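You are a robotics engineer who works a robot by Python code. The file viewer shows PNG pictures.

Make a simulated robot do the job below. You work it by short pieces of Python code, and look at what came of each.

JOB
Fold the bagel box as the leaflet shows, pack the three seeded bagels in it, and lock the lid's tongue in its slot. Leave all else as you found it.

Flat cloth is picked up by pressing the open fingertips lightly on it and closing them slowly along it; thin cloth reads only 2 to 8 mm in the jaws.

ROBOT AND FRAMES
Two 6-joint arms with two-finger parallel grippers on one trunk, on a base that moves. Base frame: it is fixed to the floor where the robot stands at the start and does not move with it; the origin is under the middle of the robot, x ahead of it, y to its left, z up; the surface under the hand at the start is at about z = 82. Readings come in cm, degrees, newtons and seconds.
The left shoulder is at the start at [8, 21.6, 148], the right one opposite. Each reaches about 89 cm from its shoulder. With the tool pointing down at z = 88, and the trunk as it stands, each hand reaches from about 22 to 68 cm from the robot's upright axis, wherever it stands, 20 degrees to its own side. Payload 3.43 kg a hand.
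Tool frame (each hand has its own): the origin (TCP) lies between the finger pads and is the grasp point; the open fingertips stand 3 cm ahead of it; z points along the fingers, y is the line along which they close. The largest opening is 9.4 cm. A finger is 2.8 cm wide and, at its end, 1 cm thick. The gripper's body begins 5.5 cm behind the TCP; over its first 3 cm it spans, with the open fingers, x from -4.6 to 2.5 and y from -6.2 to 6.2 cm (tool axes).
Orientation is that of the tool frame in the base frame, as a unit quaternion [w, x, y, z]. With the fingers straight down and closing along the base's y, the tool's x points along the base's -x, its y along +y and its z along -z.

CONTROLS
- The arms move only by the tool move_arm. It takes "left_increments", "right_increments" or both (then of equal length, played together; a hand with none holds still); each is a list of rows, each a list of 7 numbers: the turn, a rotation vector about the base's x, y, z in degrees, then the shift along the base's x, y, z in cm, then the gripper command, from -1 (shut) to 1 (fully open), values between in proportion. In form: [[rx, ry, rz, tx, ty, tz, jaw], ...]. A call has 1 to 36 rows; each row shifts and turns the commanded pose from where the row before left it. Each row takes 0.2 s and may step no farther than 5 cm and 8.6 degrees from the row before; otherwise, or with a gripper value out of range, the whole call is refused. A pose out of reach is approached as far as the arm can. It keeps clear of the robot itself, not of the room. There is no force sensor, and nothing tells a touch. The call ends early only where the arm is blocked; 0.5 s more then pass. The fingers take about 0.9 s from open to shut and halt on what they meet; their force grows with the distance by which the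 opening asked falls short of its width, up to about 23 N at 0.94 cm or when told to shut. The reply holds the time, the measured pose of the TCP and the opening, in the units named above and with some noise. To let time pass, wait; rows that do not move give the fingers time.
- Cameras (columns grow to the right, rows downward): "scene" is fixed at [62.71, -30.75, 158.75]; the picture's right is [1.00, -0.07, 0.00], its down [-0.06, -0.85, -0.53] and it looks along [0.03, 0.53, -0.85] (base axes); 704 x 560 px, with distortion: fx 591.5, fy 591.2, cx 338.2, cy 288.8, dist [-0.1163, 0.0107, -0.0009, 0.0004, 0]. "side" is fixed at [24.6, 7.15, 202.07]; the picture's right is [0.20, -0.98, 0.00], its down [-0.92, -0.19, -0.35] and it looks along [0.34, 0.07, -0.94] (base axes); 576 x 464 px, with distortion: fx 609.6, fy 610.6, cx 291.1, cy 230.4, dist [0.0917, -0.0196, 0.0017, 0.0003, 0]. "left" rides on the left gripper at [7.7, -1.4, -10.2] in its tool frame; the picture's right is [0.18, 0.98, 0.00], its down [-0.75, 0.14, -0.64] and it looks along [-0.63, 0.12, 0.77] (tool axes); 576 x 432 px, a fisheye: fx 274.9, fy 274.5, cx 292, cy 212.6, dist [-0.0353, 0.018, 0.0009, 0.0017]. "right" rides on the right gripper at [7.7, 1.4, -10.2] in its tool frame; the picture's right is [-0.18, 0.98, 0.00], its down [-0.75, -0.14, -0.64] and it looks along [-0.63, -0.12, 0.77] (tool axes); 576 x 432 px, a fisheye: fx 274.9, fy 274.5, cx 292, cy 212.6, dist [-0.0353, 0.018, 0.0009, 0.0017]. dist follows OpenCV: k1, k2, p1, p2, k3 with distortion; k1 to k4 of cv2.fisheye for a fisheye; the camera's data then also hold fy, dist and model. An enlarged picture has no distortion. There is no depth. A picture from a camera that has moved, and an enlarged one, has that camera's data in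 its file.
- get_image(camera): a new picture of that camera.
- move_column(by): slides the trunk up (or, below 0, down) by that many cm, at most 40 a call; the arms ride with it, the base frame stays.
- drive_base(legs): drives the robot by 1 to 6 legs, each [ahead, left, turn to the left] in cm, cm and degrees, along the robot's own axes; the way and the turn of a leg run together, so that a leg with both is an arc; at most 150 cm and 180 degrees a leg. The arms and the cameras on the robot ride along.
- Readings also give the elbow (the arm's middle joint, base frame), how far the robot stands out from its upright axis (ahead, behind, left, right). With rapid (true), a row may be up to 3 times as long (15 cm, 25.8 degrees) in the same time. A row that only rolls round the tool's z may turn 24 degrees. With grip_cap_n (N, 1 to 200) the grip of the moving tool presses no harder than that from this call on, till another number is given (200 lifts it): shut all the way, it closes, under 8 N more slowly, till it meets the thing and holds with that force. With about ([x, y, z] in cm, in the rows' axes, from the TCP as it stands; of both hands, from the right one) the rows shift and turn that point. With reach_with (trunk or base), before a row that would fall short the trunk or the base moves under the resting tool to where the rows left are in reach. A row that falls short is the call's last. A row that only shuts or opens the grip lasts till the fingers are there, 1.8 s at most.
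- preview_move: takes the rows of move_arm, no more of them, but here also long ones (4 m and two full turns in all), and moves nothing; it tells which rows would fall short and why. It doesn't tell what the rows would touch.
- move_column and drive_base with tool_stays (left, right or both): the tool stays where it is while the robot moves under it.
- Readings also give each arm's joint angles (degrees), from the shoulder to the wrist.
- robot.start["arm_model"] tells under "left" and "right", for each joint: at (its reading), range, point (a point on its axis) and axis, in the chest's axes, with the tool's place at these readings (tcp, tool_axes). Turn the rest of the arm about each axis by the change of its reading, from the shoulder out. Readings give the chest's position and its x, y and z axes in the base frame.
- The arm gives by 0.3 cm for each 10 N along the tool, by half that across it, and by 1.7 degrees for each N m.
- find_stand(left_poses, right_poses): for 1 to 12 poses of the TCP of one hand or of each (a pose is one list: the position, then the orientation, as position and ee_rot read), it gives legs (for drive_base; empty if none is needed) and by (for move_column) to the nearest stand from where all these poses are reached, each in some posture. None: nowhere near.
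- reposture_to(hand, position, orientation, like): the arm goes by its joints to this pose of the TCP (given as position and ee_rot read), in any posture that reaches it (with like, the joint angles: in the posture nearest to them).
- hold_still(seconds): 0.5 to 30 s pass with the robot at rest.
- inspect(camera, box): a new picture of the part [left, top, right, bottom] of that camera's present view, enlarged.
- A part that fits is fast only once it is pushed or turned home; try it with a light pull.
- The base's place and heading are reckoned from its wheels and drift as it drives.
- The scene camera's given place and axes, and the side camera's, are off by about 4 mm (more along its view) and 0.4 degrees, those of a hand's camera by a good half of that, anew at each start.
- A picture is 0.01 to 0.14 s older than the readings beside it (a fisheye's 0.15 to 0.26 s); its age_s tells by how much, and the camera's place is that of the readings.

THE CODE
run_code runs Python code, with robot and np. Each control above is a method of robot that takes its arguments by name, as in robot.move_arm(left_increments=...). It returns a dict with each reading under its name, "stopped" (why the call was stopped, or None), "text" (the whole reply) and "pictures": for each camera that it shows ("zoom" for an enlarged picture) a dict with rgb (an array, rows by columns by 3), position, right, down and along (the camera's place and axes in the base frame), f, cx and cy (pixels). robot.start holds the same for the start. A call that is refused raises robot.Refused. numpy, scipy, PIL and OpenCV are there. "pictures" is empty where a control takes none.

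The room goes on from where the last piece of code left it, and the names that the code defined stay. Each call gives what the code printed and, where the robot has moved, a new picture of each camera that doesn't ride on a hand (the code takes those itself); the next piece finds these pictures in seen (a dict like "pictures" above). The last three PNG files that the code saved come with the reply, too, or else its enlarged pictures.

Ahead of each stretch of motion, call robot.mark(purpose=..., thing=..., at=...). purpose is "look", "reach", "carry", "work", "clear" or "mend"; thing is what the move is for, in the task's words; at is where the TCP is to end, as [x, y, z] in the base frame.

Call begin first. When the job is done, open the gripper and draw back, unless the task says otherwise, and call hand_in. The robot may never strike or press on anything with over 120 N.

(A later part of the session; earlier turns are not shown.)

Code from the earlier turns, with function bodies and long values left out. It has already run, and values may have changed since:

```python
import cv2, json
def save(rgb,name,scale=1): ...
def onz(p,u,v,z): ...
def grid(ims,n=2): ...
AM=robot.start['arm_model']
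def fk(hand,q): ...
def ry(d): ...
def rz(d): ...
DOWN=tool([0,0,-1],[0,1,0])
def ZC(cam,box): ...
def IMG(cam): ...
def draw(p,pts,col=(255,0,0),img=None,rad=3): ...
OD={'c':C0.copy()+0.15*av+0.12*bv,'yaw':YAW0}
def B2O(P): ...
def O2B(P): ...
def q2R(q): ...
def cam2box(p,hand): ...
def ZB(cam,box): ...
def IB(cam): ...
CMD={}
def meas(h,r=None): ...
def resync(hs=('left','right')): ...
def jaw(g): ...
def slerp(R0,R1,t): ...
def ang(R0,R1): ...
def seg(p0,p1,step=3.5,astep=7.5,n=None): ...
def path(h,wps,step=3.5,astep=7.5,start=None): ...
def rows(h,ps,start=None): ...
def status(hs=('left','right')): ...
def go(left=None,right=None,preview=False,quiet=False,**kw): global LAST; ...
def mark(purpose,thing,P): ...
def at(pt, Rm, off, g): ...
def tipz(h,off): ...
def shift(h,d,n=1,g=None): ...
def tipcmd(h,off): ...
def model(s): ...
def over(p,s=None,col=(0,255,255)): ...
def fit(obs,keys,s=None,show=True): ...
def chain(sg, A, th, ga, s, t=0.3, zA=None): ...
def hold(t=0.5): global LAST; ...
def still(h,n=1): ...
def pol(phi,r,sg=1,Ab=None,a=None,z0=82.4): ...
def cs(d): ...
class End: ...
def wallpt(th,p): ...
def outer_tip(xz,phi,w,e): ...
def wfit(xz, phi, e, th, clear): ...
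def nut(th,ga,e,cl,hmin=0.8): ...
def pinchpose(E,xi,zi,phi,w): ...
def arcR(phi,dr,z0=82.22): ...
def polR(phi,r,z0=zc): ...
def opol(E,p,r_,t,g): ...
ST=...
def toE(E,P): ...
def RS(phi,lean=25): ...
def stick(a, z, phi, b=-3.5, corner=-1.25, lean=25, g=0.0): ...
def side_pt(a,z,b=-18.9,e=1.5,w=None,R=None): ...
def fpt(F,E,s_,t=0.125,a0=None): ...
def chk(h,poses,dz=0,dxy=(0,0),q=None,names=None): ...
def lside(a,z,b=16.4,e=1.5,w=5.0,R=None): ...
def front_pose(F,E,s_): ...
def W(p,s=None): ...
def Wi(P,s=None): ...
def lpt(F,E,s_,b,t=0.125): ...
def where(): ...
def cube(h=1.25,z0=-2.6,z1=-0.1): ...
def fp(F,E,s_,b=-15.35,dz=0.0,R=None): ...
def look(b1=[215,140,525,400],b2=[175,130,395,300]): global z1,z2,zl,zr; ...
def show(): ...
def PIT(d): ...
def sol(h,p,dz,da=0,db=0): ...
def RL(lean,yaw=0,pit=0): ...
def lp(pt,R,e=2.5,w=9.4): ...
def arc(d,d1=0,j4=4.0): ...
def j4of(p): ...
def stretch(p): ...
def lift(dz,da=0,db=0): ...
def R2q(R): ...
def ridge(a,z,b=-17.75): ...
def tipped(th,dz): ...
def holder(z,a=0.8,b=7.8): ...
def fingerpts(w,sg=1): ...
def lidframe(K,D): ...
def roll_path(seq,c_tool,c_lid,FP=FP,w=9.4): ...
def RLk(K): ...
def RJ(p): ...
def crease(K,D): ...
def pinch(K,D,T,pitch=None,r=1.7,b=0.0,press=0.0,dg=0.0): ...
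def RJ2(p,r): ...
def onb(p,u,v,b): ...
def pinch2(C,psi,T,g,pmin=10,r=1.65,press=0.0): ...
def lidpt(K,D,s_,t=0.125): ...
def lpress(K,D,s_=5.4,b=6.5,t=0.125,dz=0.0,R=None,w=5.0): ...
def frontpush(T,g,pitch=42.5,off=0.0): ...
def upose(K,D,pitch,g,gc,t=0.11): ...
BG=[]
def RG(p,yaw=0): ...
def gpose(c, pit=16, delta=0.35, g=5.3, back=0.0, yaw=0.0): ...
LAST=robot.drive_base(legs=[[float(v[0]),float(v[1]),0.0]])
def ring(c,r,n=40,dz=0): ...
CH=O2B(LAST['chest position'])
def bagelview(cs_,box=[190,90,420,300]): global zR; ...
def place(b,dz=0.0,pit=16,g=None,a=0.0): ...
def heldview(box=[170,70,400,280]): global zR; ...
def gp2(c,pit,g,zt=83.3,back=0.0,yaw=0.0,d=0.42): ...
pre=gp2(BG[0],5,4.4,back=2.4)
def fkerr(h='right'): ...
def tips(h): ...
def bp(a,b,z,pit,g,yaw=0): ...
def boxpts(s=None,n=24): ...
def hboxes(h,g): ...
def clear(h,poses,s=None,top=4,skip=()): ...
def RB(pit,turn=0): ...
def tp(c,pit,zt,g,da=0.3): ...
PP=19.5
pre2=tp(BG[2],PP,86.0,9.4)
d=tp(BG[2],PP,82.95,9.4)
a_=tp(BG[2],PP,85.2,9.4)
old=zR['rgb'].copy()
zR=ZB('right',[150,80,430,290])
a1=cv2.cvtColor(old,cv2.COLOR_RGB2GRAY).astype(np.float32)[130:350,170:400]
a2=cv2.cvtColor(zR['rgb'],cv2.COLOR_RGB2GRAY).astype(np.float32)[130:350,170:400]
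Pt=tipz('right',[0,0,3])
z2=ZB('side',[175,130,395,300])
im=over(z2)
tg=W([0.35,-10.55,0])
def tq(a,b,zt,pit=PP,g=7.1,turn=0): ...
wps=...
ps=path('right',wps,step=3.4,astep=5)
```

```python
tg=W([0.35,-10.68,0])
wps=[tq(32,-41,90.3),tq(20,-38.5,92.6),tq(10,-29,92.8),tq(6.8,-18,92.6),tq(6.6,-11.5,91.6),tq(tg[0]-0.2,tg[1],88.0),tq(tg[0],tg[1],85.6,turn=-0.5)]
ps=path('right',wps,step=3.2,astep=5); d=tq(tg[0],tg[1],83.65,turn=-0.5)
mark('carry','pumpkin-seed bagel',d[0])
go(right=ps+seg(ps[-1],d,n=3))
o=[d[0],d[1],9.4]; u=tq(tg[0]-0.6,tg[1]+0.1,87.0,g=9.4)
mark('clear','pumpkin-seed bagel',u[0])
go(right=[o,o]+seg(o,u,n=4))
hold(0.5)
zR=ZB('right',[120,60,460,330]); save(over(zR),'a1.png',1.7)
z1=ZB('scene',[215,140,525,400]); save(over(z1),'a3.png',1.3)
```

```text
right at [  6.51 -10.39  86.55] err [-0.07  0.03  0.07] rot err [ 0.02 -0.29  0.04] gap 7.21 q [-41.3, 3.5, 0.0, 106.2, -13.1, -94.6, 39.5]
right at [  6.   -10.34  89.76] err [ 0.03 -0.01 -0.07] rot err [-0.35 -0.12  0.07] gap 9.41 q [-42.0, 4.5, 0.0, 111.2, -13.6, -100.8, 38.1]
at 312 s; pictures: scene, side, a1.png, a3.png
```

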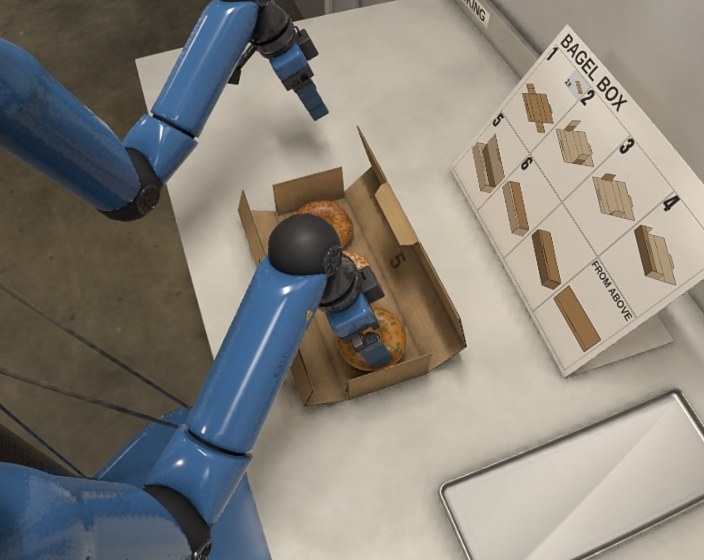

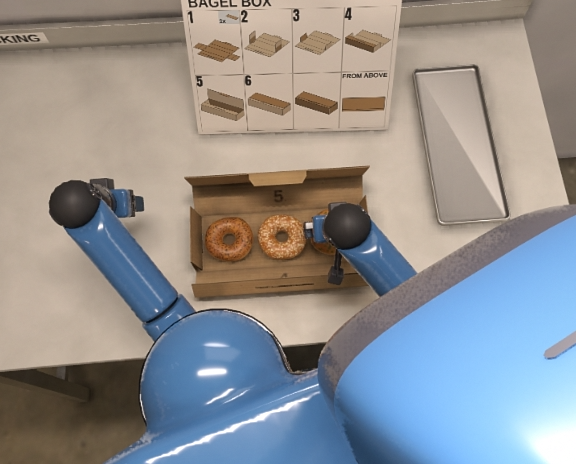

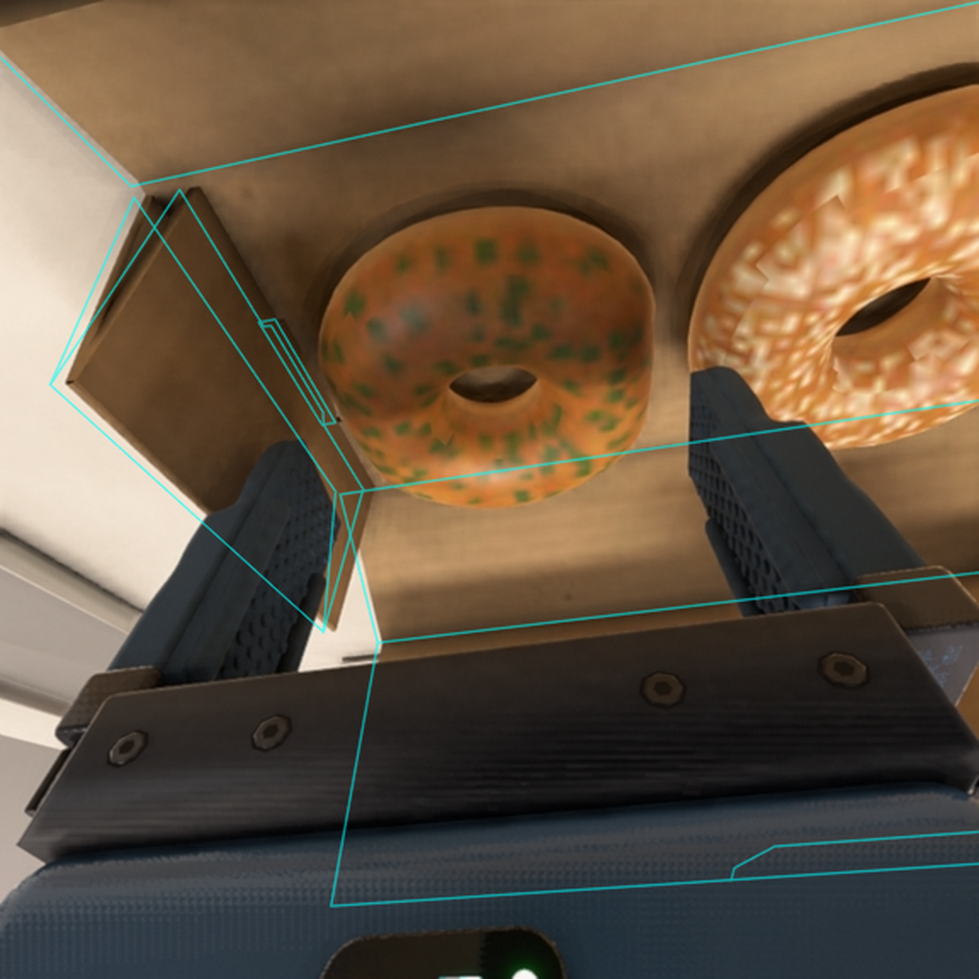

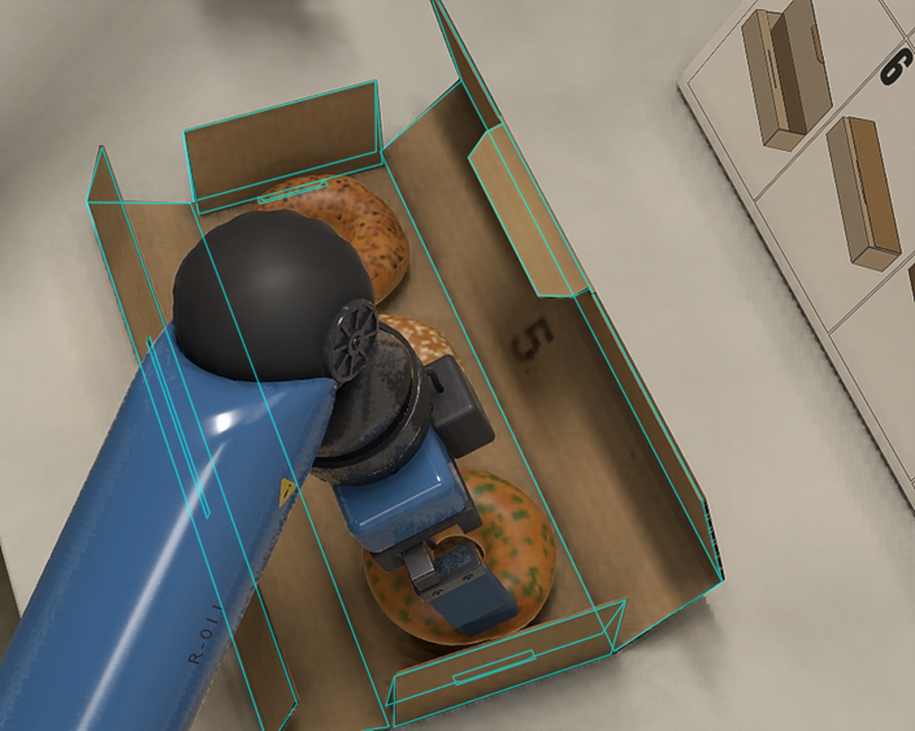

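```python
TH=0.25
def RLp(p): return rz(ST['yaw'])@PIT(p)@DOWN
def Lpose(K,D,pit,s_=2.0,g=8.0,off=(0,0),s=None,b=0.0):
    p=lidpt(K,D,s_,TH)+np.array(off); return at(W([p[0],b,p[1]],s),RLp(pit),[1.3,0,2.92],g)
def wallpt(F,u,t=TH):  # outer face of the front wall, u from its foot
    return np.array([-6.08-u*cs(F)[0]-t*cs(F)[1],u*cs(F)[1]-t*cs(F)[0]])
def Rpose(F,pit,u=5.7,off=(0,0),s=None,b=0.0):
    # closed fingers; the far finger's back touches the wall (tip edge) or its top crease
    R=RG(pit,ST['yaw']); n=cs(pit); ax=np.array([cs(pit)[1],-cs(pit)[0]])
    top=wallpt(F,6.6+TH); q=wallpt(F,u)
    if (q-top)@n>0: q=top+ax*((q-top)@ax)
    q=q+np.array(off); return at(W([q[0],b,q[1]],s),R,[0,-0.9,2.85],0.0)
for dz in (8,12,16):
    print('dz',dz)
    for nm,h,p in (('L0','left',Lpose(40.5,66,3)),('L0up','left',Lpose(40.5,66,6,off=(1,9))),('L1','left',Lpose(88,78,8)),('L2','left',Lpose(90,90,8,s_=8.5)),
                 ('R0 30','right',Rpose(23,30)),('R0 40','right',Rpose(23,40)),('R1 30','right',Rpose(90,30)),('R1 40','right',Rpose(90,40))):
        q,e=sol(h,p,dz); print('  ',nm,p[0].round(1),q.round(0),round(e,2))
print(np.array(AM['right']['range'])); print(LAST['text'])
```

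```text
dz 8
   L0 [19.4  0.1 91.6] [ -9.  19.   0.  83.  -0. -98.   9.] 0.0
   L0up [ 20.2   0.1 100.7] [  -9.   22.    0.   95.   -1. -111.    9.] 0.0
   L1 [12.6  0.2 92.8] [ -11.    6.    0.  102.   -2. -100.   10.] 0.0
   L2 [ 5.8  0.3 92.4] [ -14.   -5.    0.  113.   -2. -101.   13.] 0.0
   R0 30 [-6.9  0.4 85.9] [-73.   3.   0.  89. -29. -83. -15.] 0.0
   R0 40 [-7.   0.4 85.5] [-78.   2.   0.  85. -40. -80.  -7.] 0.0
   R1 30 [-1.2  0.3 90. ] [-65.   6.   0.  92. -27. -85. -25.] 0.0
   R1 40 [-1.5  0.3 89.6] [-69.   4.   0.  90. -38. -81. -18.] 0.0
dz 12
   L0 [19.4  0.1 91.6] [ -9.  19.   0.  76.  -0. -91.   9.] 0.0
   L0up [ 20.2   0.1 100.7] [  -9.   20.    0.   90.   -1. -104.    9.] 0.0
   L1 [12.6  0.2 92.8] [-11.   5.   0.  96.  -1. -93.  11.] 0.0
   L2 [ 5.8  0.3 92.4] [-14.  -6.   0. 107.  -2. -93.  13.] 0.0
   R0 30 [-6.9  0.4 85.9] [-73.   4.   0.  80. -30. -77. -11.] 0.0
   R0 40 [-7.   0.4 85.5] [-78.   4.   0.  76. -41. -74.  -2.] 0.0
   R1 30 [-1.2  0.3 90. ] [-65.   6.   0.  85. -28. -79. -22.] 0.0
   R1 40 [-1.5  0.3 89.6] [-69.   5.   0.  82. -39. -75. -14.] 0.0
dz 16
   L0 [19.4  0.1 91.6] [ -9.  19.   0.  67.  -0. -84.   9.] 0.0
   L0up [ 20.2   0.1 100.7] [ -9.  19.   0.  85.  -1. -97.   9.] 0.0
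   L1 [12.6  0.2 92.8] [-11.   5.   0.  89.  -1. -86.  11.] 0.0
   L2 [ 5.8  0.3 92.4] [-14.  -6.   0. 100.  -2. -86.  13.] 0.0
   R0 30 [-6.9  0.4 85.9] [-73.   6.   0.  70. -31. -70.  -7.] 0.0
   R0 40 [-7.   0.4 85.5] [-78.   7.   0.  65. -43. -68.   4.] 0.0
   R1 30 [-1.2  0.3 90. ] [-65.   7.   0.  76. -29. -72. -18.] 0.0
   R1 40 [-1.5  0.3 89.6] [-69.   6.   0.  73. -40. -69.  -8.] 0.0
[[-107.  107.]
 [ -66.  124.]
 [   0.    0.]
 [   2.  147.]
 [-164.  164.]
 [-115.  115.]
 [-172.  172.]]
time: 311.5
left_position: [62.39, 48.26, 94.39]
left_ee_rot: [0.194, -0.131, 0.972, -0.005]
left_finger_gap: 6.04
left_joint angles: [35.9, 12.8, 0.0, 108.7, 16.7, -105.0, -30.4]
left_elbow: [36.95, 24.27, 100.02]
right_position: [67.89, 7.13, 89.74]
right_ee_rot: [0.169, -0.139, 0.975, 0.021]
right_finger_gap: 9.41
right_joint angles: [-42.0, 4.5, 0.0, 111.2, -13.6, -100.8, 38.1]
right_elbow: [45.64, -20.44, 98.76]
trunk travel left (down, up): [-67.6, 16.4]
robot x, y, heading: [28.1, -7.99, 16.7]
stands out: [51.2, 39.5, 50.8, 38.1]
chest position: [28.19, -7.74, 134.57]
chest axes: [[0.9583, 0.2859, -0.0002], [-0.2859, 0.9583, -0.0001], [0.0001, 0.0002, 1.0]]
at 312 s; pictures: none, as the robot has not moved
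```

```python
mark('clear','bagel box',CMD['right'][0]+[0,0,10])
z0=LAST['chest position'][2]
LAST=robot.move_column(by=10); print(LAST['stopped'])
hold(0.5); print(LAST['chest position'][2]-z0)
for h in CMD: CMD[h][0]=CMD[h][0]+[0,0,10]
CH=CH+[0,0,10]; pre[0]=pre[0]+[0,0,10]
status()
look()
```

```text
None
9.569999999999993
left at [ 11.9   30.79 104.44] err [-0.02 -0.06  0.01] rot err [ 0.23 -0.08 -0.02] gap 6.04 q [35.9, 13.0, 0.0, 109.0, 16.7, -105.4, -30.3]
right at [  5.92 -10.4   99.7 ] err [-0.05 -0.07 -0.13] rot err [-0.36 -0.23  0.07] gap 9.41 q [-42.0, 4.6, 0.0, 111.5, -13.6, -101.2, 38.0]
at 314 s; pictures: scene, side, a1.png, a2.png, a3.png
```

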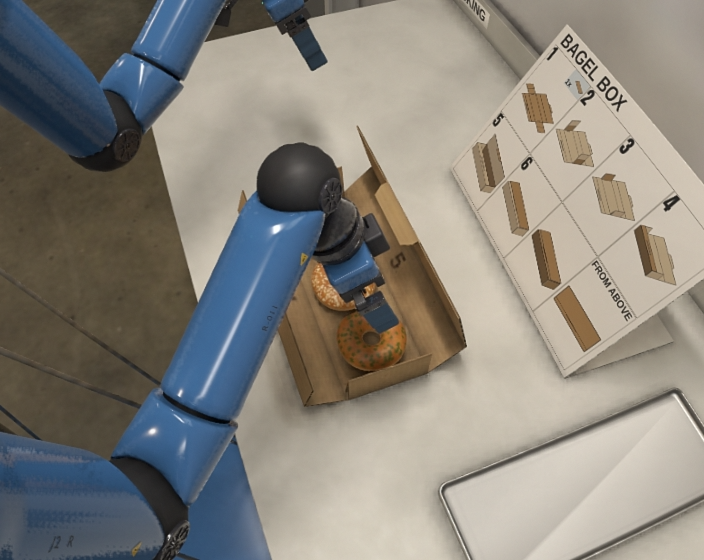

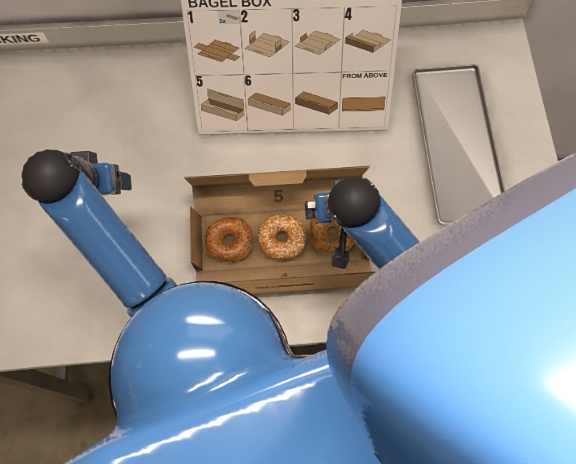

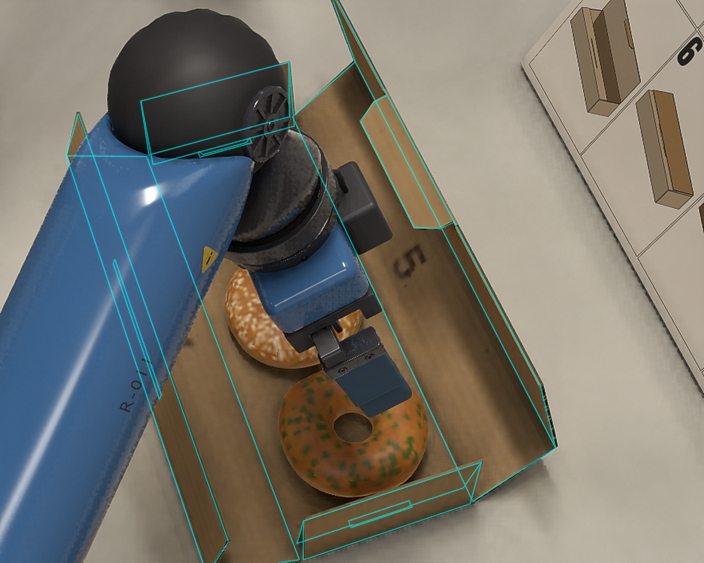

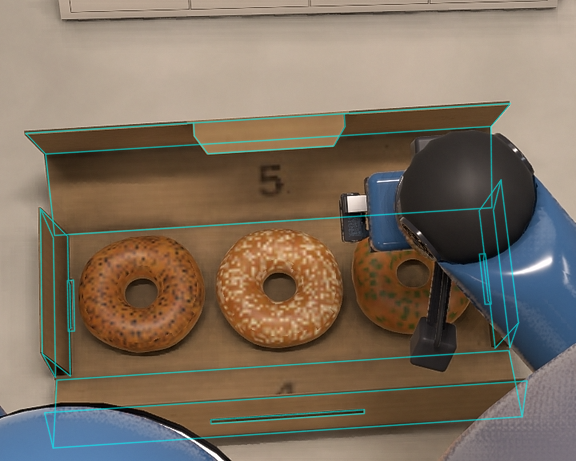

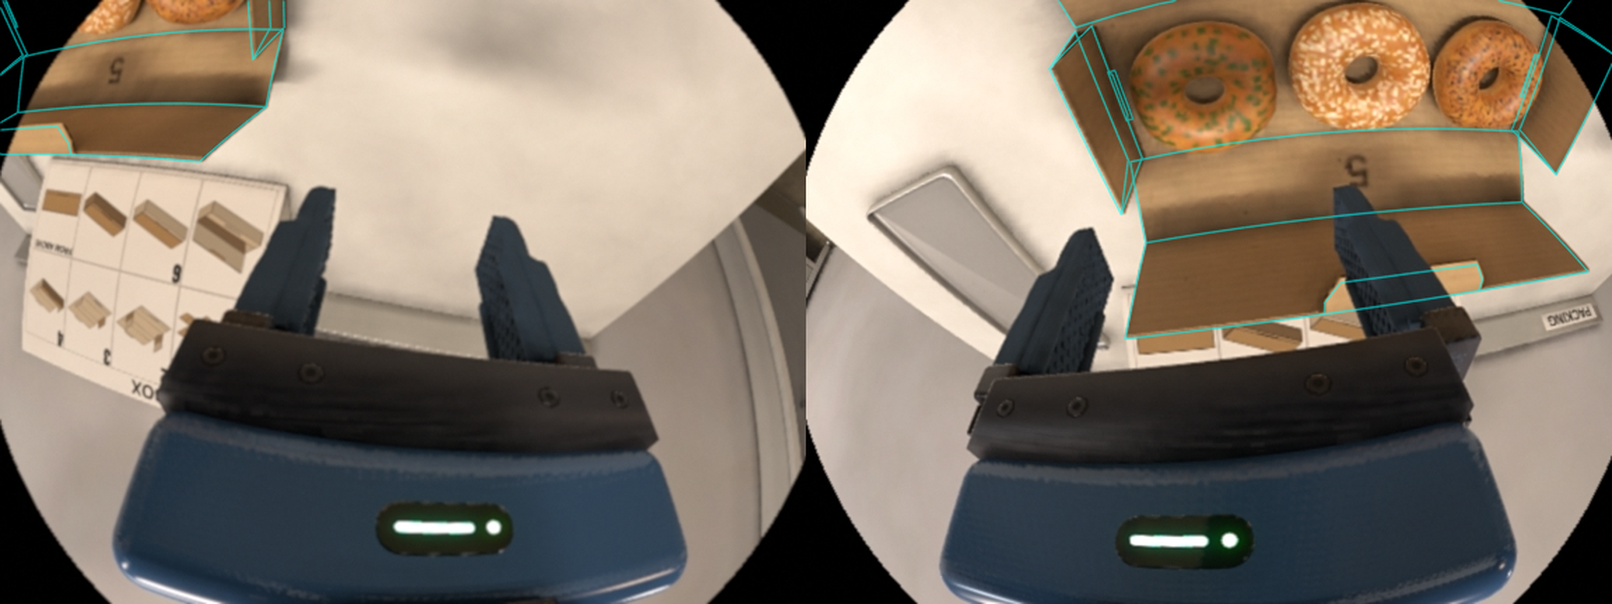

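```python
BR=-1.5; BL=-1.0; SL=1.5; PR=33
def Lp(K,D,pit=None,s_=SL,off=(0,0)): 
    pit=3+5*(K-40)/48 if pit is None else pit
    return Lpose(K,D,pit,s_=s_,off=off,b=BL)
def Rp(F,off=(0,0)): return Rpose(F,PR,u=5.8,off=off,b=BR)
r0=Rp(23,off=(-0.55,-0.25)); rup=[r0[0]-r0[1][:,2]*4.5+[-0.3,0,0],r0[1],0.0]
rw=[[np.array([-2,-7,97.5]),RB(27,45),3.0],[rup[0]+[0.8,-0.6,3.2],RB(PR,82),0.0],rup,r0]
l0=Lp(40.5,66,off=(0.6,0.15))
lw=[[np.array([19.5,16,102.5]),RLp(12),8.0],[np.array([21.2,2.5,98.5]),RLp(5),8.0],[l0[0]+[0.4,0,2.5],l0[1],8.0],l0]
pr_=path('right',rw,step=3.5,astep=8); pl_=path('left',lw,step=3.5,astep=8)
print(len(pr_),len(pl_)); clear('right',pr_); clear('left',pl_)
sched=[(23,40.5,66),(32,49,68),(41,57,70),(50,64,71.7),(60,69.5,73.3),(70,73,74.4),(80,76,75.3),(90,78,76)]
def handpts(h,p):
    return np.vstack([p[0]+(np.array(np.meshgrid(*[np.linspace(a,b,5) for a,b in zip(lo,hi)])).reshape(3,-1).T)@p[1].T for lo,hi in hboxes(h,p[2]).values()])
from scipy.spatial.distance import cdist
for F,K,D in sched+[(90,88,78),(90,90,90)]:
    s=dict(ST,F=F,K=K,D=D); M=model(s); L_=Lp(K,D); R_=Rp(F)
    print(F,K,D,'hands',cdist(handpts('left',L_),handpts('right',R_)).min().round(1),'tip',Wi((M['T2l']+M['T2r'])/2)[[0,2]].round(2),'ledge edge',Wi((M['F2l']+M['F2r'])/2)[[0,2]].round(2),L_[0].round(2),R_[0].round(2))
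n=max(len(pr_),len(pl_)); A=pl_+[pl_[-1]]*(n-len(pl_))+[Lp(K,D) for F,K,D in sched]+[Lp(88,78),Lp(90,90)]; B=pr_+[pr_[-1]]*(n-len(pr_))+[Rp(F) for F,K,D in sched]+[Rp(90)]*2
go(left=A,right=B,preview=True)
```

```text
14 13
[((0.83, 13), ('tip-1', 'front')), ((0.83, 13), ('tip-1', 'ledge')), ((1.69, 13), ('fin-1', 'ledge')), ((1.83, 13), ('tip1', 'front'))]
[((0.75, 12), ('tip-1', 'lid')), ((0.75, 12), ('tip1', 'lid')), ((1.42, 12), ('fin-1', 'lid')), ((1.42, 12), ('fin1', 'lid'))]
23 40.5 66 hands 15.5 tip [ 6.1  13.65] ledge edge [-10.57   6.76] [19.52 -0.86 91.16] [-7.   -1.11 85.87]
32 49 68 hands 13.9 tip [ 3.79 13.27] ledge edge [-9.46  7.38] [18.49 -0.85 91.83] [-6.5  -1.11 86.77]
41 57 70 hands 12.0 tip [ 1.72 12.55] ledge edge [-8.26  7.82] [17.45 -0.84 92.32] [-5.86 -1.12 87.61]
50 64 71.7 hands 10.1 tip [ 0.06 11.66] ledge edge [-7.01  8.06] [16.49 -0.83 92.62] [-5.1  -1.12 88.36]
60 69.5 73.3 hands 8.2 tip [-1.16 10.76] ledge edge [-5.6  8.1] [15.72 -0.82 92.77] [-4.19 -1.13 89.05]
70 73 74.4 hands 6.7 tip [-1.87 10.11] ledge edge [-4.2  7.9] [15.22 -0.81 92.82] [-3.29 -1.14 89.51]
80 76 75.3 hands 5.3 tip [-2.44  9.52] ledge edge [-2.86  7.45] [14.79 -0.81 92.84] [-2.33 -1.15 89.82]
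90 78 76 hands 4.1 tip [-2.8   9.09] ledge edge [-1.61  6.78] [14.51 -0.81 92.84] [-1.33 -1.16 89.95]
90 88 78 hands 2.7 tip [-4.25  7.04] ledge edge [-1.61  6.78] [13.12 -0.8  92.72] [-1.33 -1.16 89.95]
90 90 90 hands 2.1 tip [-4.24  4.48] ledge edge [-1.61  6.78] [12.76 -0.79 92.38] [-1.33 -1.16 89.95]
24 rows right hand would fall short: row 7, 8, 9, 10, 11, 12 (row 7: the arm would meet the robot's body; short by 1.4 cm and 5.0 degrees; no clear posture reaches the last pose from here; it does with the base 0.0 cm ahead and 10.0 to the left; it does with the tool turned by [6.0, 13.0, 6.0] degrees about the base axes; with reach_with the robot looks for a place from which the rows are in reach)
at 314 s; pictures: scene, side
```

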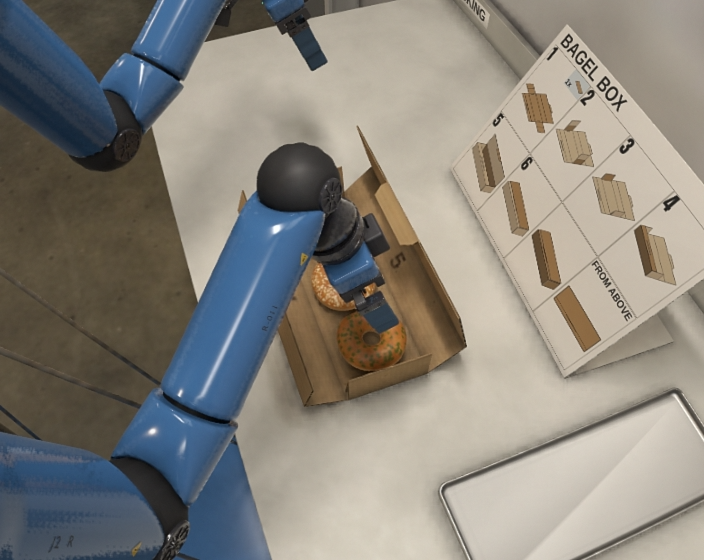

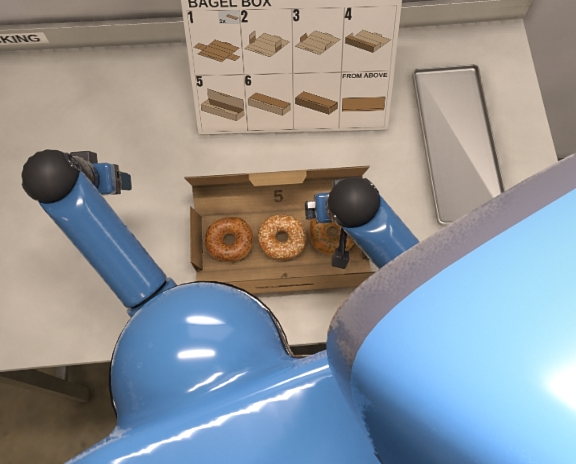

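```python
def plan(BR_,PR_,BL_,ret=False):
    global BR,PR,BL,pr_,pl_,r0,l0
    BR,PR,BL=BR_,PR_,BL_
    r0=Rp(23,off=(-0.55,-0.25)); rup=[r0[0]-r0[1][:,2]*3+[-0.1,0,0.3],r0[1],0.0]
    rw=[[np.array([-1.5,-9.5,97.5]),RB(PR-3,45),3.0],[rup[0]+[1.3,-0.6,4.2],RB(PR,82),0.0],rup,r0]
    l0=Lp(40.5,66,off=(0.6,0.15))
    lw=[[np.array([19.5,15,102.5]),RLp(12),8.0],[np.array([21.2,BL+3,98.5]),RLp(5),8.0],[l0[0]+[0.4,0,2.5],l0[1],8.0],l0]
    pr_=path('right',rw,step=3.5,astep=8); pl_=path('left',lw,step=3.8,astep=8)
    n=max(len(pr_),len(pl_)); A=pl_+[pl_[-1]]*(n-len(pl_))+[Lp(K,D) for F,K,D in sched]+[Lp(88,78),Lp(90,90)]; B=pr_+[pr_[-1]]*(n-len(pr_))+[Rp(F) for F,K,D in sched]+[Rp(90)]*2
    print(BR,PR,BL,end=' '); print(robot.preview_move(left_increments=rows('left',A),right_increments=rows('right',B))['text'][:170])
for br,pr in ((-4,33),(-7,33),(-10,33),(-1.5,25),(-4,25),(-7,25),(-1.5,20),(-4,20)):
    plan(br,pr,br+1)
```

```text
-4 33 -3 right hand would fall short: row 7, 8, 9, 10, 11, 12, 13 (row 7: the arm would meet the robot's body; short by 0.4 cm and 1.0 degrees; no clear posture reaches the last p
-7 33 -6 left hand would fall short: row 23, 24 (row 23: the arm would meet the other arm; short by 0.6 cm and 0.0 degrees; no clear posture reaches the last pose from here; it do
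-10 33 -9 right hand would fall short: row 9, 10, 11, 12, 13 (row 9: the arm would meet the robot's body; short by 1.3 cm and 6.0 degrees; another posture of the arm reaches the la
-1.5 25 -0.5 right hand would fall short: row 9, 10, 11, 12, 13 (row 9: the arm would meet the robot's body; short by 2.1 cm and 7.0 degrees; no clear posture reaches the last pose fr
-4 25 -3 right hand would fall short: row 9, 10, 11, 12, 13 (row 9: the arm would meet the robot's body; short by 1.6 cm and 6.0 degrees; another posture of the arm reaches the la
-7 25 -6 right hand would fall short: row 9, 10, 11, 12, 13 (row 9: the arm would meet the robot's body; short by 0.7 cm and 3.0 degrees; another posture of the arm reaches the la
-1.5 20 -0.5 left hand would fall short: row 23 (row 23: the arm would meet the other arm; short by 1.4 cm and 1.0 degrees; another posture of the arm reaches the last pose; with reac
-4 20 -3 right hand would fall short: row 10, 11, 12, 13 (row 10: the arm would meet the robot's body; short by 1.6 cm and 7.0 degrees; another posture of the arm reaches the last
at 314 s; pictures: scene, side
```

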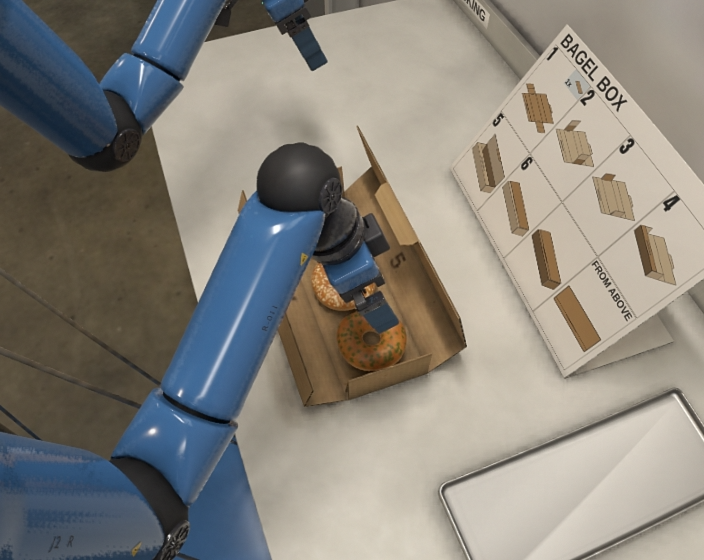

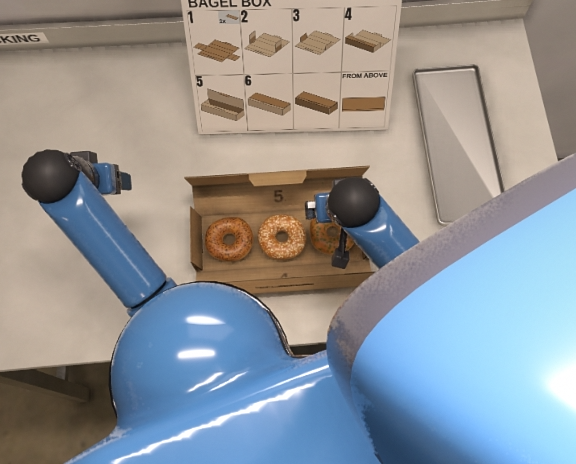

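```python
BR=-1.0; BL=-0.5
def Lp(K,D,pit=None,s_=SL,off=(0,0),s=None): 
    pit=3.0 if pit is None else pit
    return Lpose(K,D,pit,s_=s_,off=off,b=BL,s=s)
def Rp(F,off=(0,0),s=None): return Rpose(F,33+9*(F-23)/67,u=5.8,off=off,b=BR,s=s)
for da,db in ((0,0),(-9,0),(-9,4),(-11,0)):
    print(da,db)
    for nm,h,p in (('L0','left',Lp(40.5,66,off=(1,0))),('L0up','left',Lp(40.5,66,6,off=(1.5,8))),('L1','left',Lp(88,78)),('R0','right',Rp(23,off=(-2.5,2.5))),('R1','right',Rp(90))):
        q,e=sol(h,p,0,da,db); print('  ',nm,p[0].round(1),q.round(0),round(e,2))
print(cdist(handpts('left',Lp(90,90)),handpts('right',Rp(90))).min())
```

```text
0 0
   L0 [20.5 -0.4 91.2] [-10.  21.   0.  75.  -0. -93.   9.] 0.0
   L0up [20.9 -0.4 99.2] [ -10.   21.    0.   89.   -1. -104.    9.] 0.0
   L1 [13.4 -0.3 92.6] [ -11.    9.    0.   94.   -1. -100.   11.] 0.0
   R0 [-9.5 -0.6 88.4] [-78.   0.   0.  92. -32. -85. -11.] 0.0
   R1 [-1.6 -0.7 89.6] [-70.   3.   0.  87. -40. -77. -15.] 0.0
-9 0
   L0 [20.5 -0.4 91.2] [ -8.  40.   0.  43.  -0. -80.   8.] 0.0
   L0up [20.9 -0.4 99.2] [ -8.  37.   0.  64.  -1. -94.   8.] 0.0
   L1 [13.4 -0.3 92.6] [ -9.  24.   0.  73.  -0. -94.   9.] 0.0
   R0 [-9.5 -0.6 88.4] [-65.   5.   0.  86. -30. -78. -22.] 0.0
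   R1 [-1.6 -0.7 89.6] [-58.   9.   0.  79. -38. -68. -24.] 0.0
-9 4
   L0 [20.5 -0.4 91.2] [-12.  42.   0.  39.  -1. -78.  12.] 0.0
   L0up [20.9 -0.4 99.2] [-12.  38.   0.  61.  -1. -93.  12.] 0.0
   L1 [13.4 -0.3 92.6] [-14.  25.   0.  71.  -1. -93.  13.] 0.0
   R0 [-9.5 -0.6 88.4] [-62.  -1.   0.  93. -30. -77. -25.] 0.0
   R1 [-1.6 -0.7 89.6] [-55.   4.   0.  86. -37. -67. -27.] 0.0
-11 0
   L0 [20.5 -0.4 91.2] [ -8.  47.   0.  29.  -0. -73.   8.] 0.0
   L0up [20.9 -0.4 99.2] [ -8.  41.   0.  56.  -1. -91.   7.] 0.0
   L1 [13.4 -0.3 92.6] [ -9.  28.   0.  67.  -0. -92.   8.] 0.0
   R0 [-9.5 -0.6 88.4] [-62.   6.   0.  84. -30. -76. -24.] 0.0
   R1 [-1.6 -0.7 89.6] [-56.  11.   0.  77. -37. -66. -25.] 0.0
4.823785006984787
at 314 s; pictures: none, as the robot has not moved
```

```python
mark('reach','bagel box front wall',CMD['right'][0]+[-9,0,0])
b0=np.array(LAST['robot x, y, heading']); c0_=O2B(LAST['chest position'])
LAST=robot.drive_base(legs=[[-9,0,0]]); print(LAST['stopped'])
hold(0.5); b1=np.array(LAST['robot x, y, heading']); print(b0,b1)
dB=rz(-OD['yaw'])@np.r_[(b1-b0)[:2],0]; print(dB)
for h in CMD: CMD[h][0]=CMD[h][0]+dB
CH=CH+dB; pre[0]=pre[0]+dB
status()
z1=ZB('scene',[230,0,430,160]); z1b=ZB('scene',[250,250,400,370]); z2=ZB('side',[60,150,200,260]); z2b=ZB('side',[270,190,400,300])
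save(grid([draw(z1,tips('left')),draw(z1b,tips('right'))]),'a1.png',1.2); save(grid([draw(z2,tips('left')),draw(z2b,tips('right'))]),'a2.png',1.3)
zr=ZB('right',[150,0,576,300]); save(draw(zr,tips('right'),img=over(zr)),'a3.png',1.8)
```

```text
None
[28.1  -7.99 16.7 ] [ 19.59 -10.35  16.6 ]
[-8.83  0.09  0.  ]
left at [  2.94  30.63 104.41] err [-0.15 -0.31 -0.02] rot err [ 0.22 -0.2  -0.01] gap 6.04 q [35.9, 13.0, 0.0, 109.0, 16.7, -105.5, -30.3]
right at [ -3.23 -10.43  99.78] err [-0.37 -0.2  -0.05] rot err [-0.27 -0.36  0.09] gap 9.41 q [-42.0, 4.6, 0.0, 111.6, -13.6, -101.3, 38.0]
at 316 s; pictures: scene, side, a1.png, a2.png, a3.png
```

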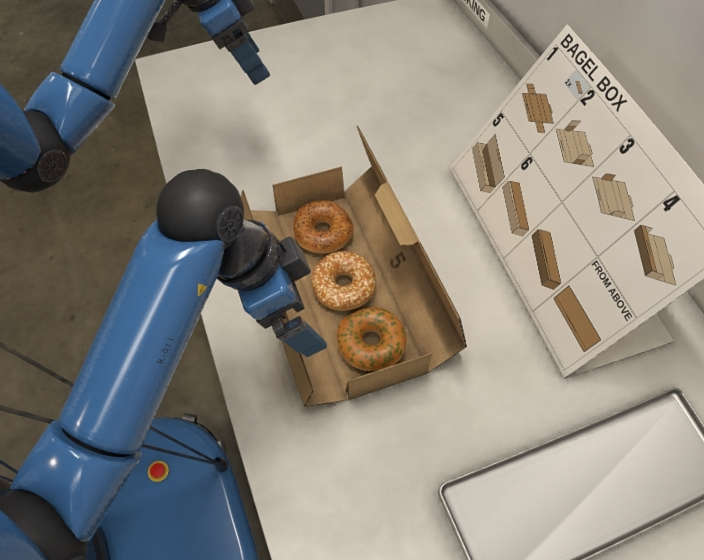

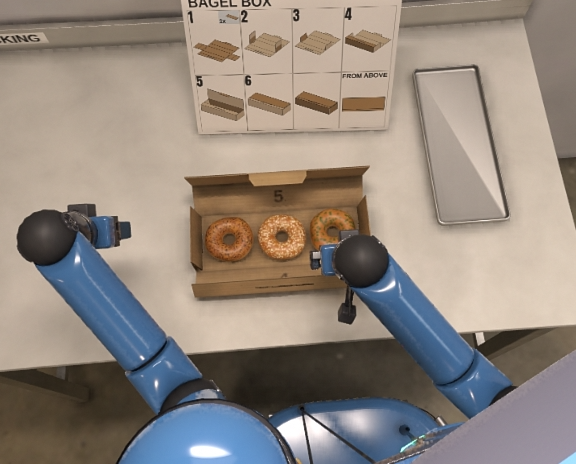

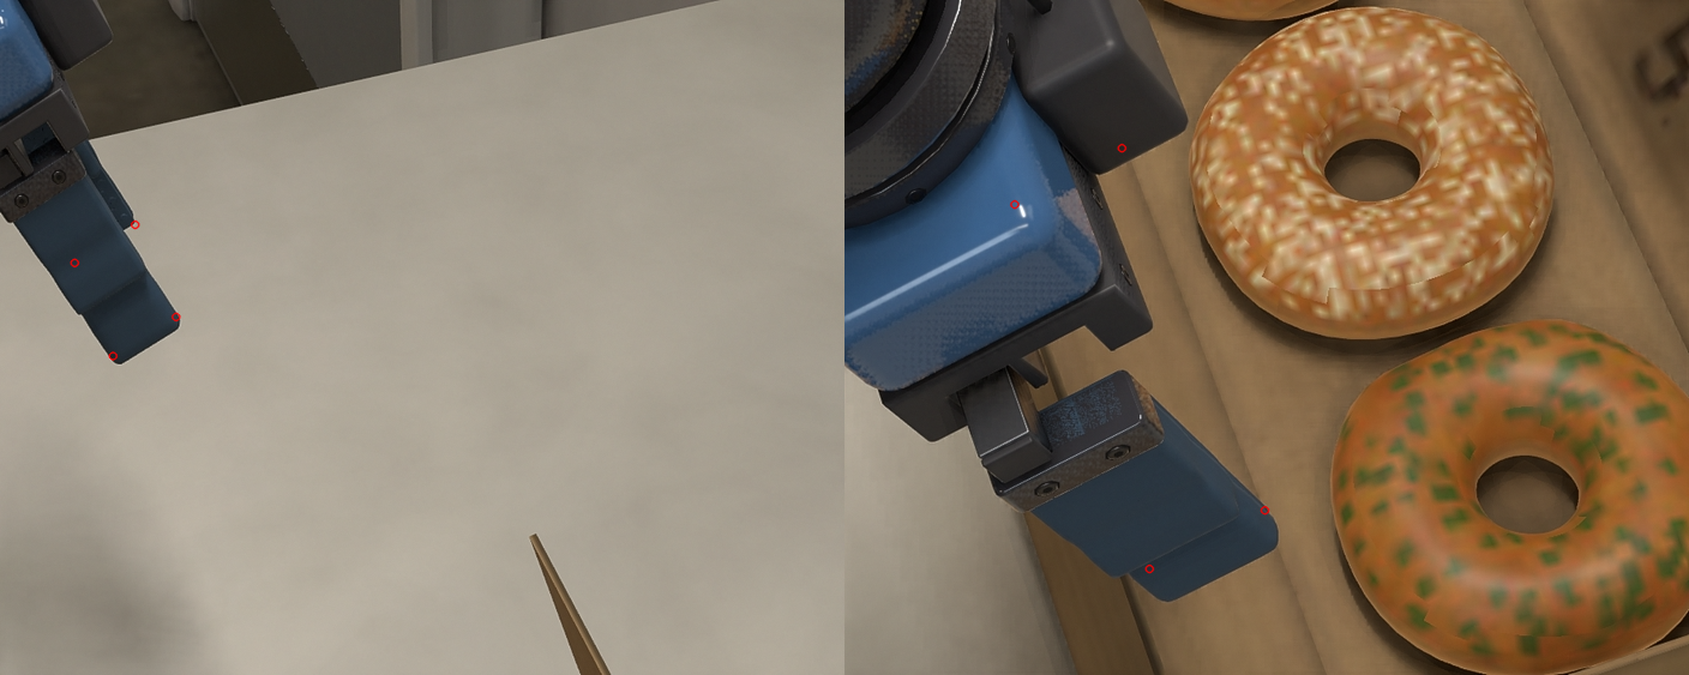

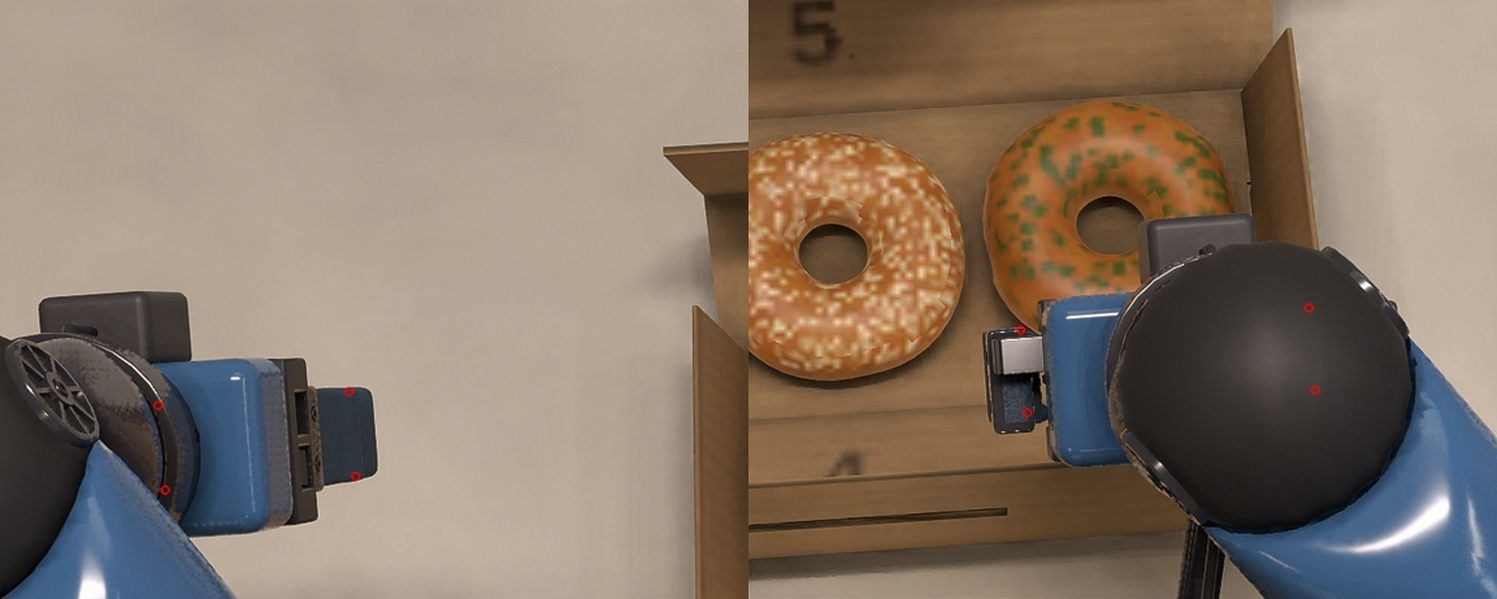

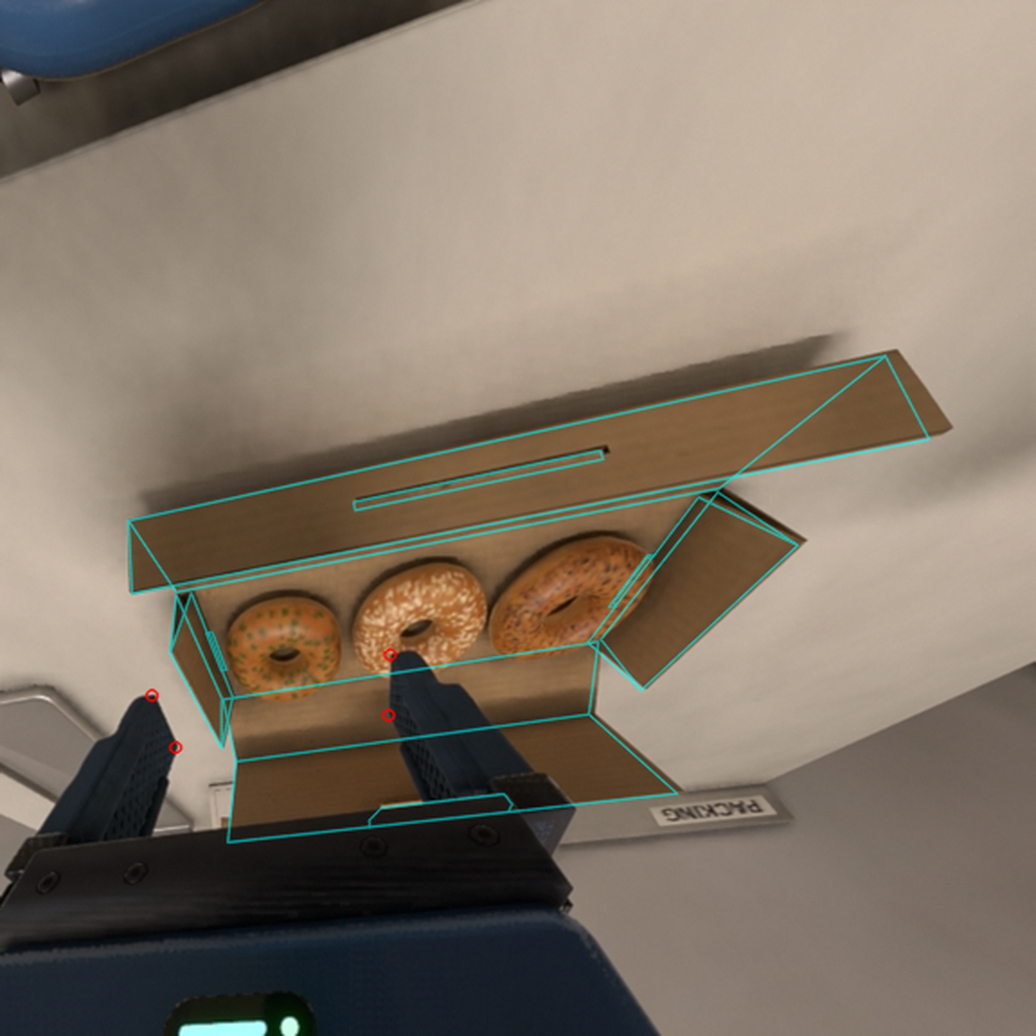

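```python
for h in CMD: CMD[h][0]=CMD[h][0]+[-0.22,-0.2,0]
pre[0]=pre[0]+[-0.22,-0.2,0]; CH=CH+[-0.22,-0.2,0]
r0=Rp(23,off=(-0.5,-0.2)); rup=[r0[0]-r0[1][:,2]*2.5+[-0.2,0,0.3],r0[1],0.0]
rw=[[np.array([-7,-6.5,95.5]),RB(27,45),3.0],[rup[0]+[0.1,-0.8,2.6],RB(33,82),0.0],rup,r0]
l0=Lp(40.5,66,off=(0.6,0.15))
lw=[[np.array([14,17,103]),RLp(13),8.0],[np.array([20.0,6,101]),RLp(7),8.0],[np.array([21.0,BL+1,96.5]),RLp(4),8.0],[l0[0]+[0.3,0,2.2],l0[1],8.0],l0]
pr_=path('right',rw,step=3.5,astep=8); pl_=path('left',lw,step=4.0,astep=8)
print(len(pr_),len(pl_)); clear('right',pr_); clear('left',pl_)
n=max(len(pr_),len(pl_)); A=pl_+[pl_[-1]]*(n-len(pl_))+[Lp(K,D) for F,K,D in sched]+[Lp(88,78),Lp(90,90)]; B=pr_+[pr_[-1]]*(n-len(pr_))+[Rp(F) for F,K,D in sched]+[Rp(90)]*2
t=robot.preview_move(left_increments=rows('left',A),right_increments=rows('right',B))['text']; print(t)
if t.startswith('every'):
    mark('reach','bagel box lid and front wall',l0[0])
    go(left=pl_,right=pr_); hold(0.5); look()
```

```text
13 13
[((0.76, 12), ('tip-1', 'front')), ((0.76, 12), ('tip-1', 'ledge')), ((1.67, 12), ('fin-1', 'ledge')), ((1.76, 12), ('tip1', 'front'))]
[((0.75, 12), ('tip-1', 'lid')), ((0.75, 12), ('tip1', 'lid')), ((1.43, 12), ('fin-1', 'lid')), ((1.43, 12), ('fin1', 'lid'))]
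left hand would fall short: row 18 (row 18: the arm would meet the other arm; short by 0.7 cm and 0.0 degrees; another posture of the arm reaches the last pose; with reach_with the robot looks for a place from which the rows are in reach)
right hand would fall short: row 8, 9, 10, 11, 12, 18 (row 8: the arm would meet the robot's body; short by 0.4 cm and 2.0 degrees; no clear posture reaches the last pose from here; it does with the base 0.0 cm ahead and 10.0 to the left; it does with the tool turned by [-10.0, 8.0, -7.0] degrees about the base axes; with reach_with the robot looks for a place from which the rows are in reach)
at 316 s; pictures: scene, side
```

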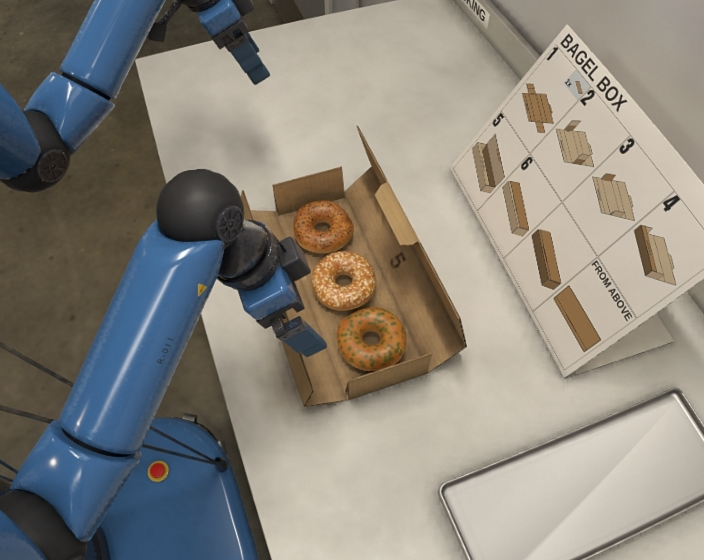

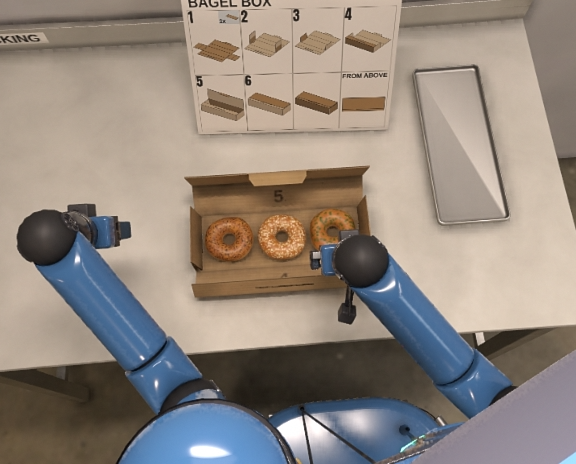

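```python
def elb(h,q):
    r=fk(h,q); return r[2]
def Rpose(F,pit,u=5.8,off=(0,0),s=None,b=0.0,roll=0.0):
    # roll: about the jaws' line, top of the hand toward -b
    R=RG(pit,ST['yaw']); n=cs(pit); ax=np.array([cs(pit)[1],-cs(pit)[0]])
    R=R@ry(-roll)
    top=wallpt(F,6.6+TH); q=wallpt(F,u)
    if (q-top)@n>0: q=top+ax*((q-top)@ax)
    q=q+np.array(off); return at(W([q[0],b,q[1]],s),R,[0,-0.9,2.85],0.0)
print(Rpose(23,33,roll=20)[1].round(2))
for roll in (0,10,20,30):
  for b in (4,-1,-6):
    for F,pit in ((23,33),(90,42)):
        p=Rpose(F,pit,b=b,roll=roll,off=(-1,1) if F==23 else (0,0)); q,e=sol('right',p,0)
        t=robot.preview_move(right_increments=rows('right',[p]))['text']
        print(roll,b,F,q.round(0),'wrist',(p[0]-p[1][:,2]*30).round(0),t[:110])
```

```text
[[ 0.18 -0.84  0.51]
 [-0.94  0.01  0.34]
 [-0.29 -0.54 -0.79]]
0 4 23 [-66.  14.   0.  71. -31. -73. -18.] wrist [-24.   5. 112.] right hand would fall short: row 1 (row 1: the arm would meet the robot's body; short by 8.8 cm and 39.0 degre
0 4 90 [-61.  17.   0.  69. -39. -68. -19.] wrist [-22.   5. 112.] right hand would fall short: row 1 (row 1: the arm would meet the robot's body; short by 5.7 cm and 29.0 degre
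0 -1 23 [-63.   6.   0.  82. -30. -74. -22.] wrist [-24.  -0. 112.] right hand would fall short: row 1 (row 1: the arm would meet the robot's body; short by 5.4 cm and 29.0 degre
0 -1 90 [-58.   9.   0.  79. -38. -68. -23.] wrist [-22.  -0. 112.] right hand would fall short: row 1 (row 1: the arm would meet the robot's body; short by 0.7 cm and 5.0 degree
0 -6 23 [-59.  -1.   0.  90. -29. -73. -26.] wrist [-24.  -5. 112.] every row is in reach
0 -6 90 [-54.   2.   0.  88. -36. -67. -28.] wrist [-22.  -5. 112.] every row is in reach
10 4 23 [-63.   8.   0.  79. -27. -64. -22.] wrist [-24.  -1. 112.] right hand would fall short: row 1 (row 1: the arm would meet the robot's body; short by 7.5 cm and 34.0 degre
10 4 90 [-58.  11.   0.  76. -34. -59. -25.] wrist [-21.  -1. 111.] right hand would fall short: row 1 (row 1: the arm would meet the robot's body; short by 2.5 cm and 14.0 degre
10 -1 23 [-60.   1.   0.  88. -25. -64. -27.] wrist [-24.  -6. 112.] every row is in reach
10 -1 90 [-54.   4.   0.  85. -31. -58. -30.] wrist [-21.  -6. 111.] every row is in reach
10 -6 23 [-55.  -6.   0.  95. -23. -62. -32.] wrist [-24. -11. 112.] every row is in reach
10 -6 90 [-50.  -2.   0.  93. -28. -56. -35.] wrist [-21. -11. 111.] every row is in reach
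20 4 23 [-60.   3.   0.  84. -20. -53. -29.] wrist [-23.  -7. 110.] right hand would fall short: row 1 (row 1: the arm would meet the robot's body; short by 3.4 cm and 17.0 degre
20 4 90 [-54.   6.   0.  81. -25. -48. -32.] wrist [-20.  -7. 110.] every row is in reach
20 -1 23 [-55.  -4.   0.  91. -17. -52. -34.] wrist [-23. -12. 110.] every row is in reach
20 -1 90 [-50.  -0.   0.  89. -21. -47. -39.] wrist [-20. -12. 110.] every row is in reach
20 -6 23 [-50. -10.   0.  97. -13. -51. -41.] wrist [-23. -17. 110.] every row is in reach
20 -6 90 [-44.  -6.   0.  95. -16. -45. -46.] wrist [-20. -17. 110.] every row is in reach
30 4 23 [-55.  -1.   0.  85.  -9. -42. -39.] wrist [-22. -12. 108.] every row is in reach
30 4 90 [-50.   3.   0.  83. -12. -37. -45.] wrist [-19. -12. 109.] every row is in reach
30 -1 23 [-50.  -7.   0.  92.  -4. -41. -47.] wrist [-22. -17. 108.] every row is in reach
30 -1 90 [-44.  -3.   0.  89.  -5. -37. -54.] wrist [-19. -17. 109.] every row is in reach
30 -6 23 [-43. -13.   0.  97.   3. -41. -57.] wrist [-22. -22. 108.] every row is in reach
30 -6 90 [-37.  -8.   0.  95.   4. -37. -66.] wrist [-19. -22. 109.] every row is in reach
at 316 s; pictures: scene, side
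```

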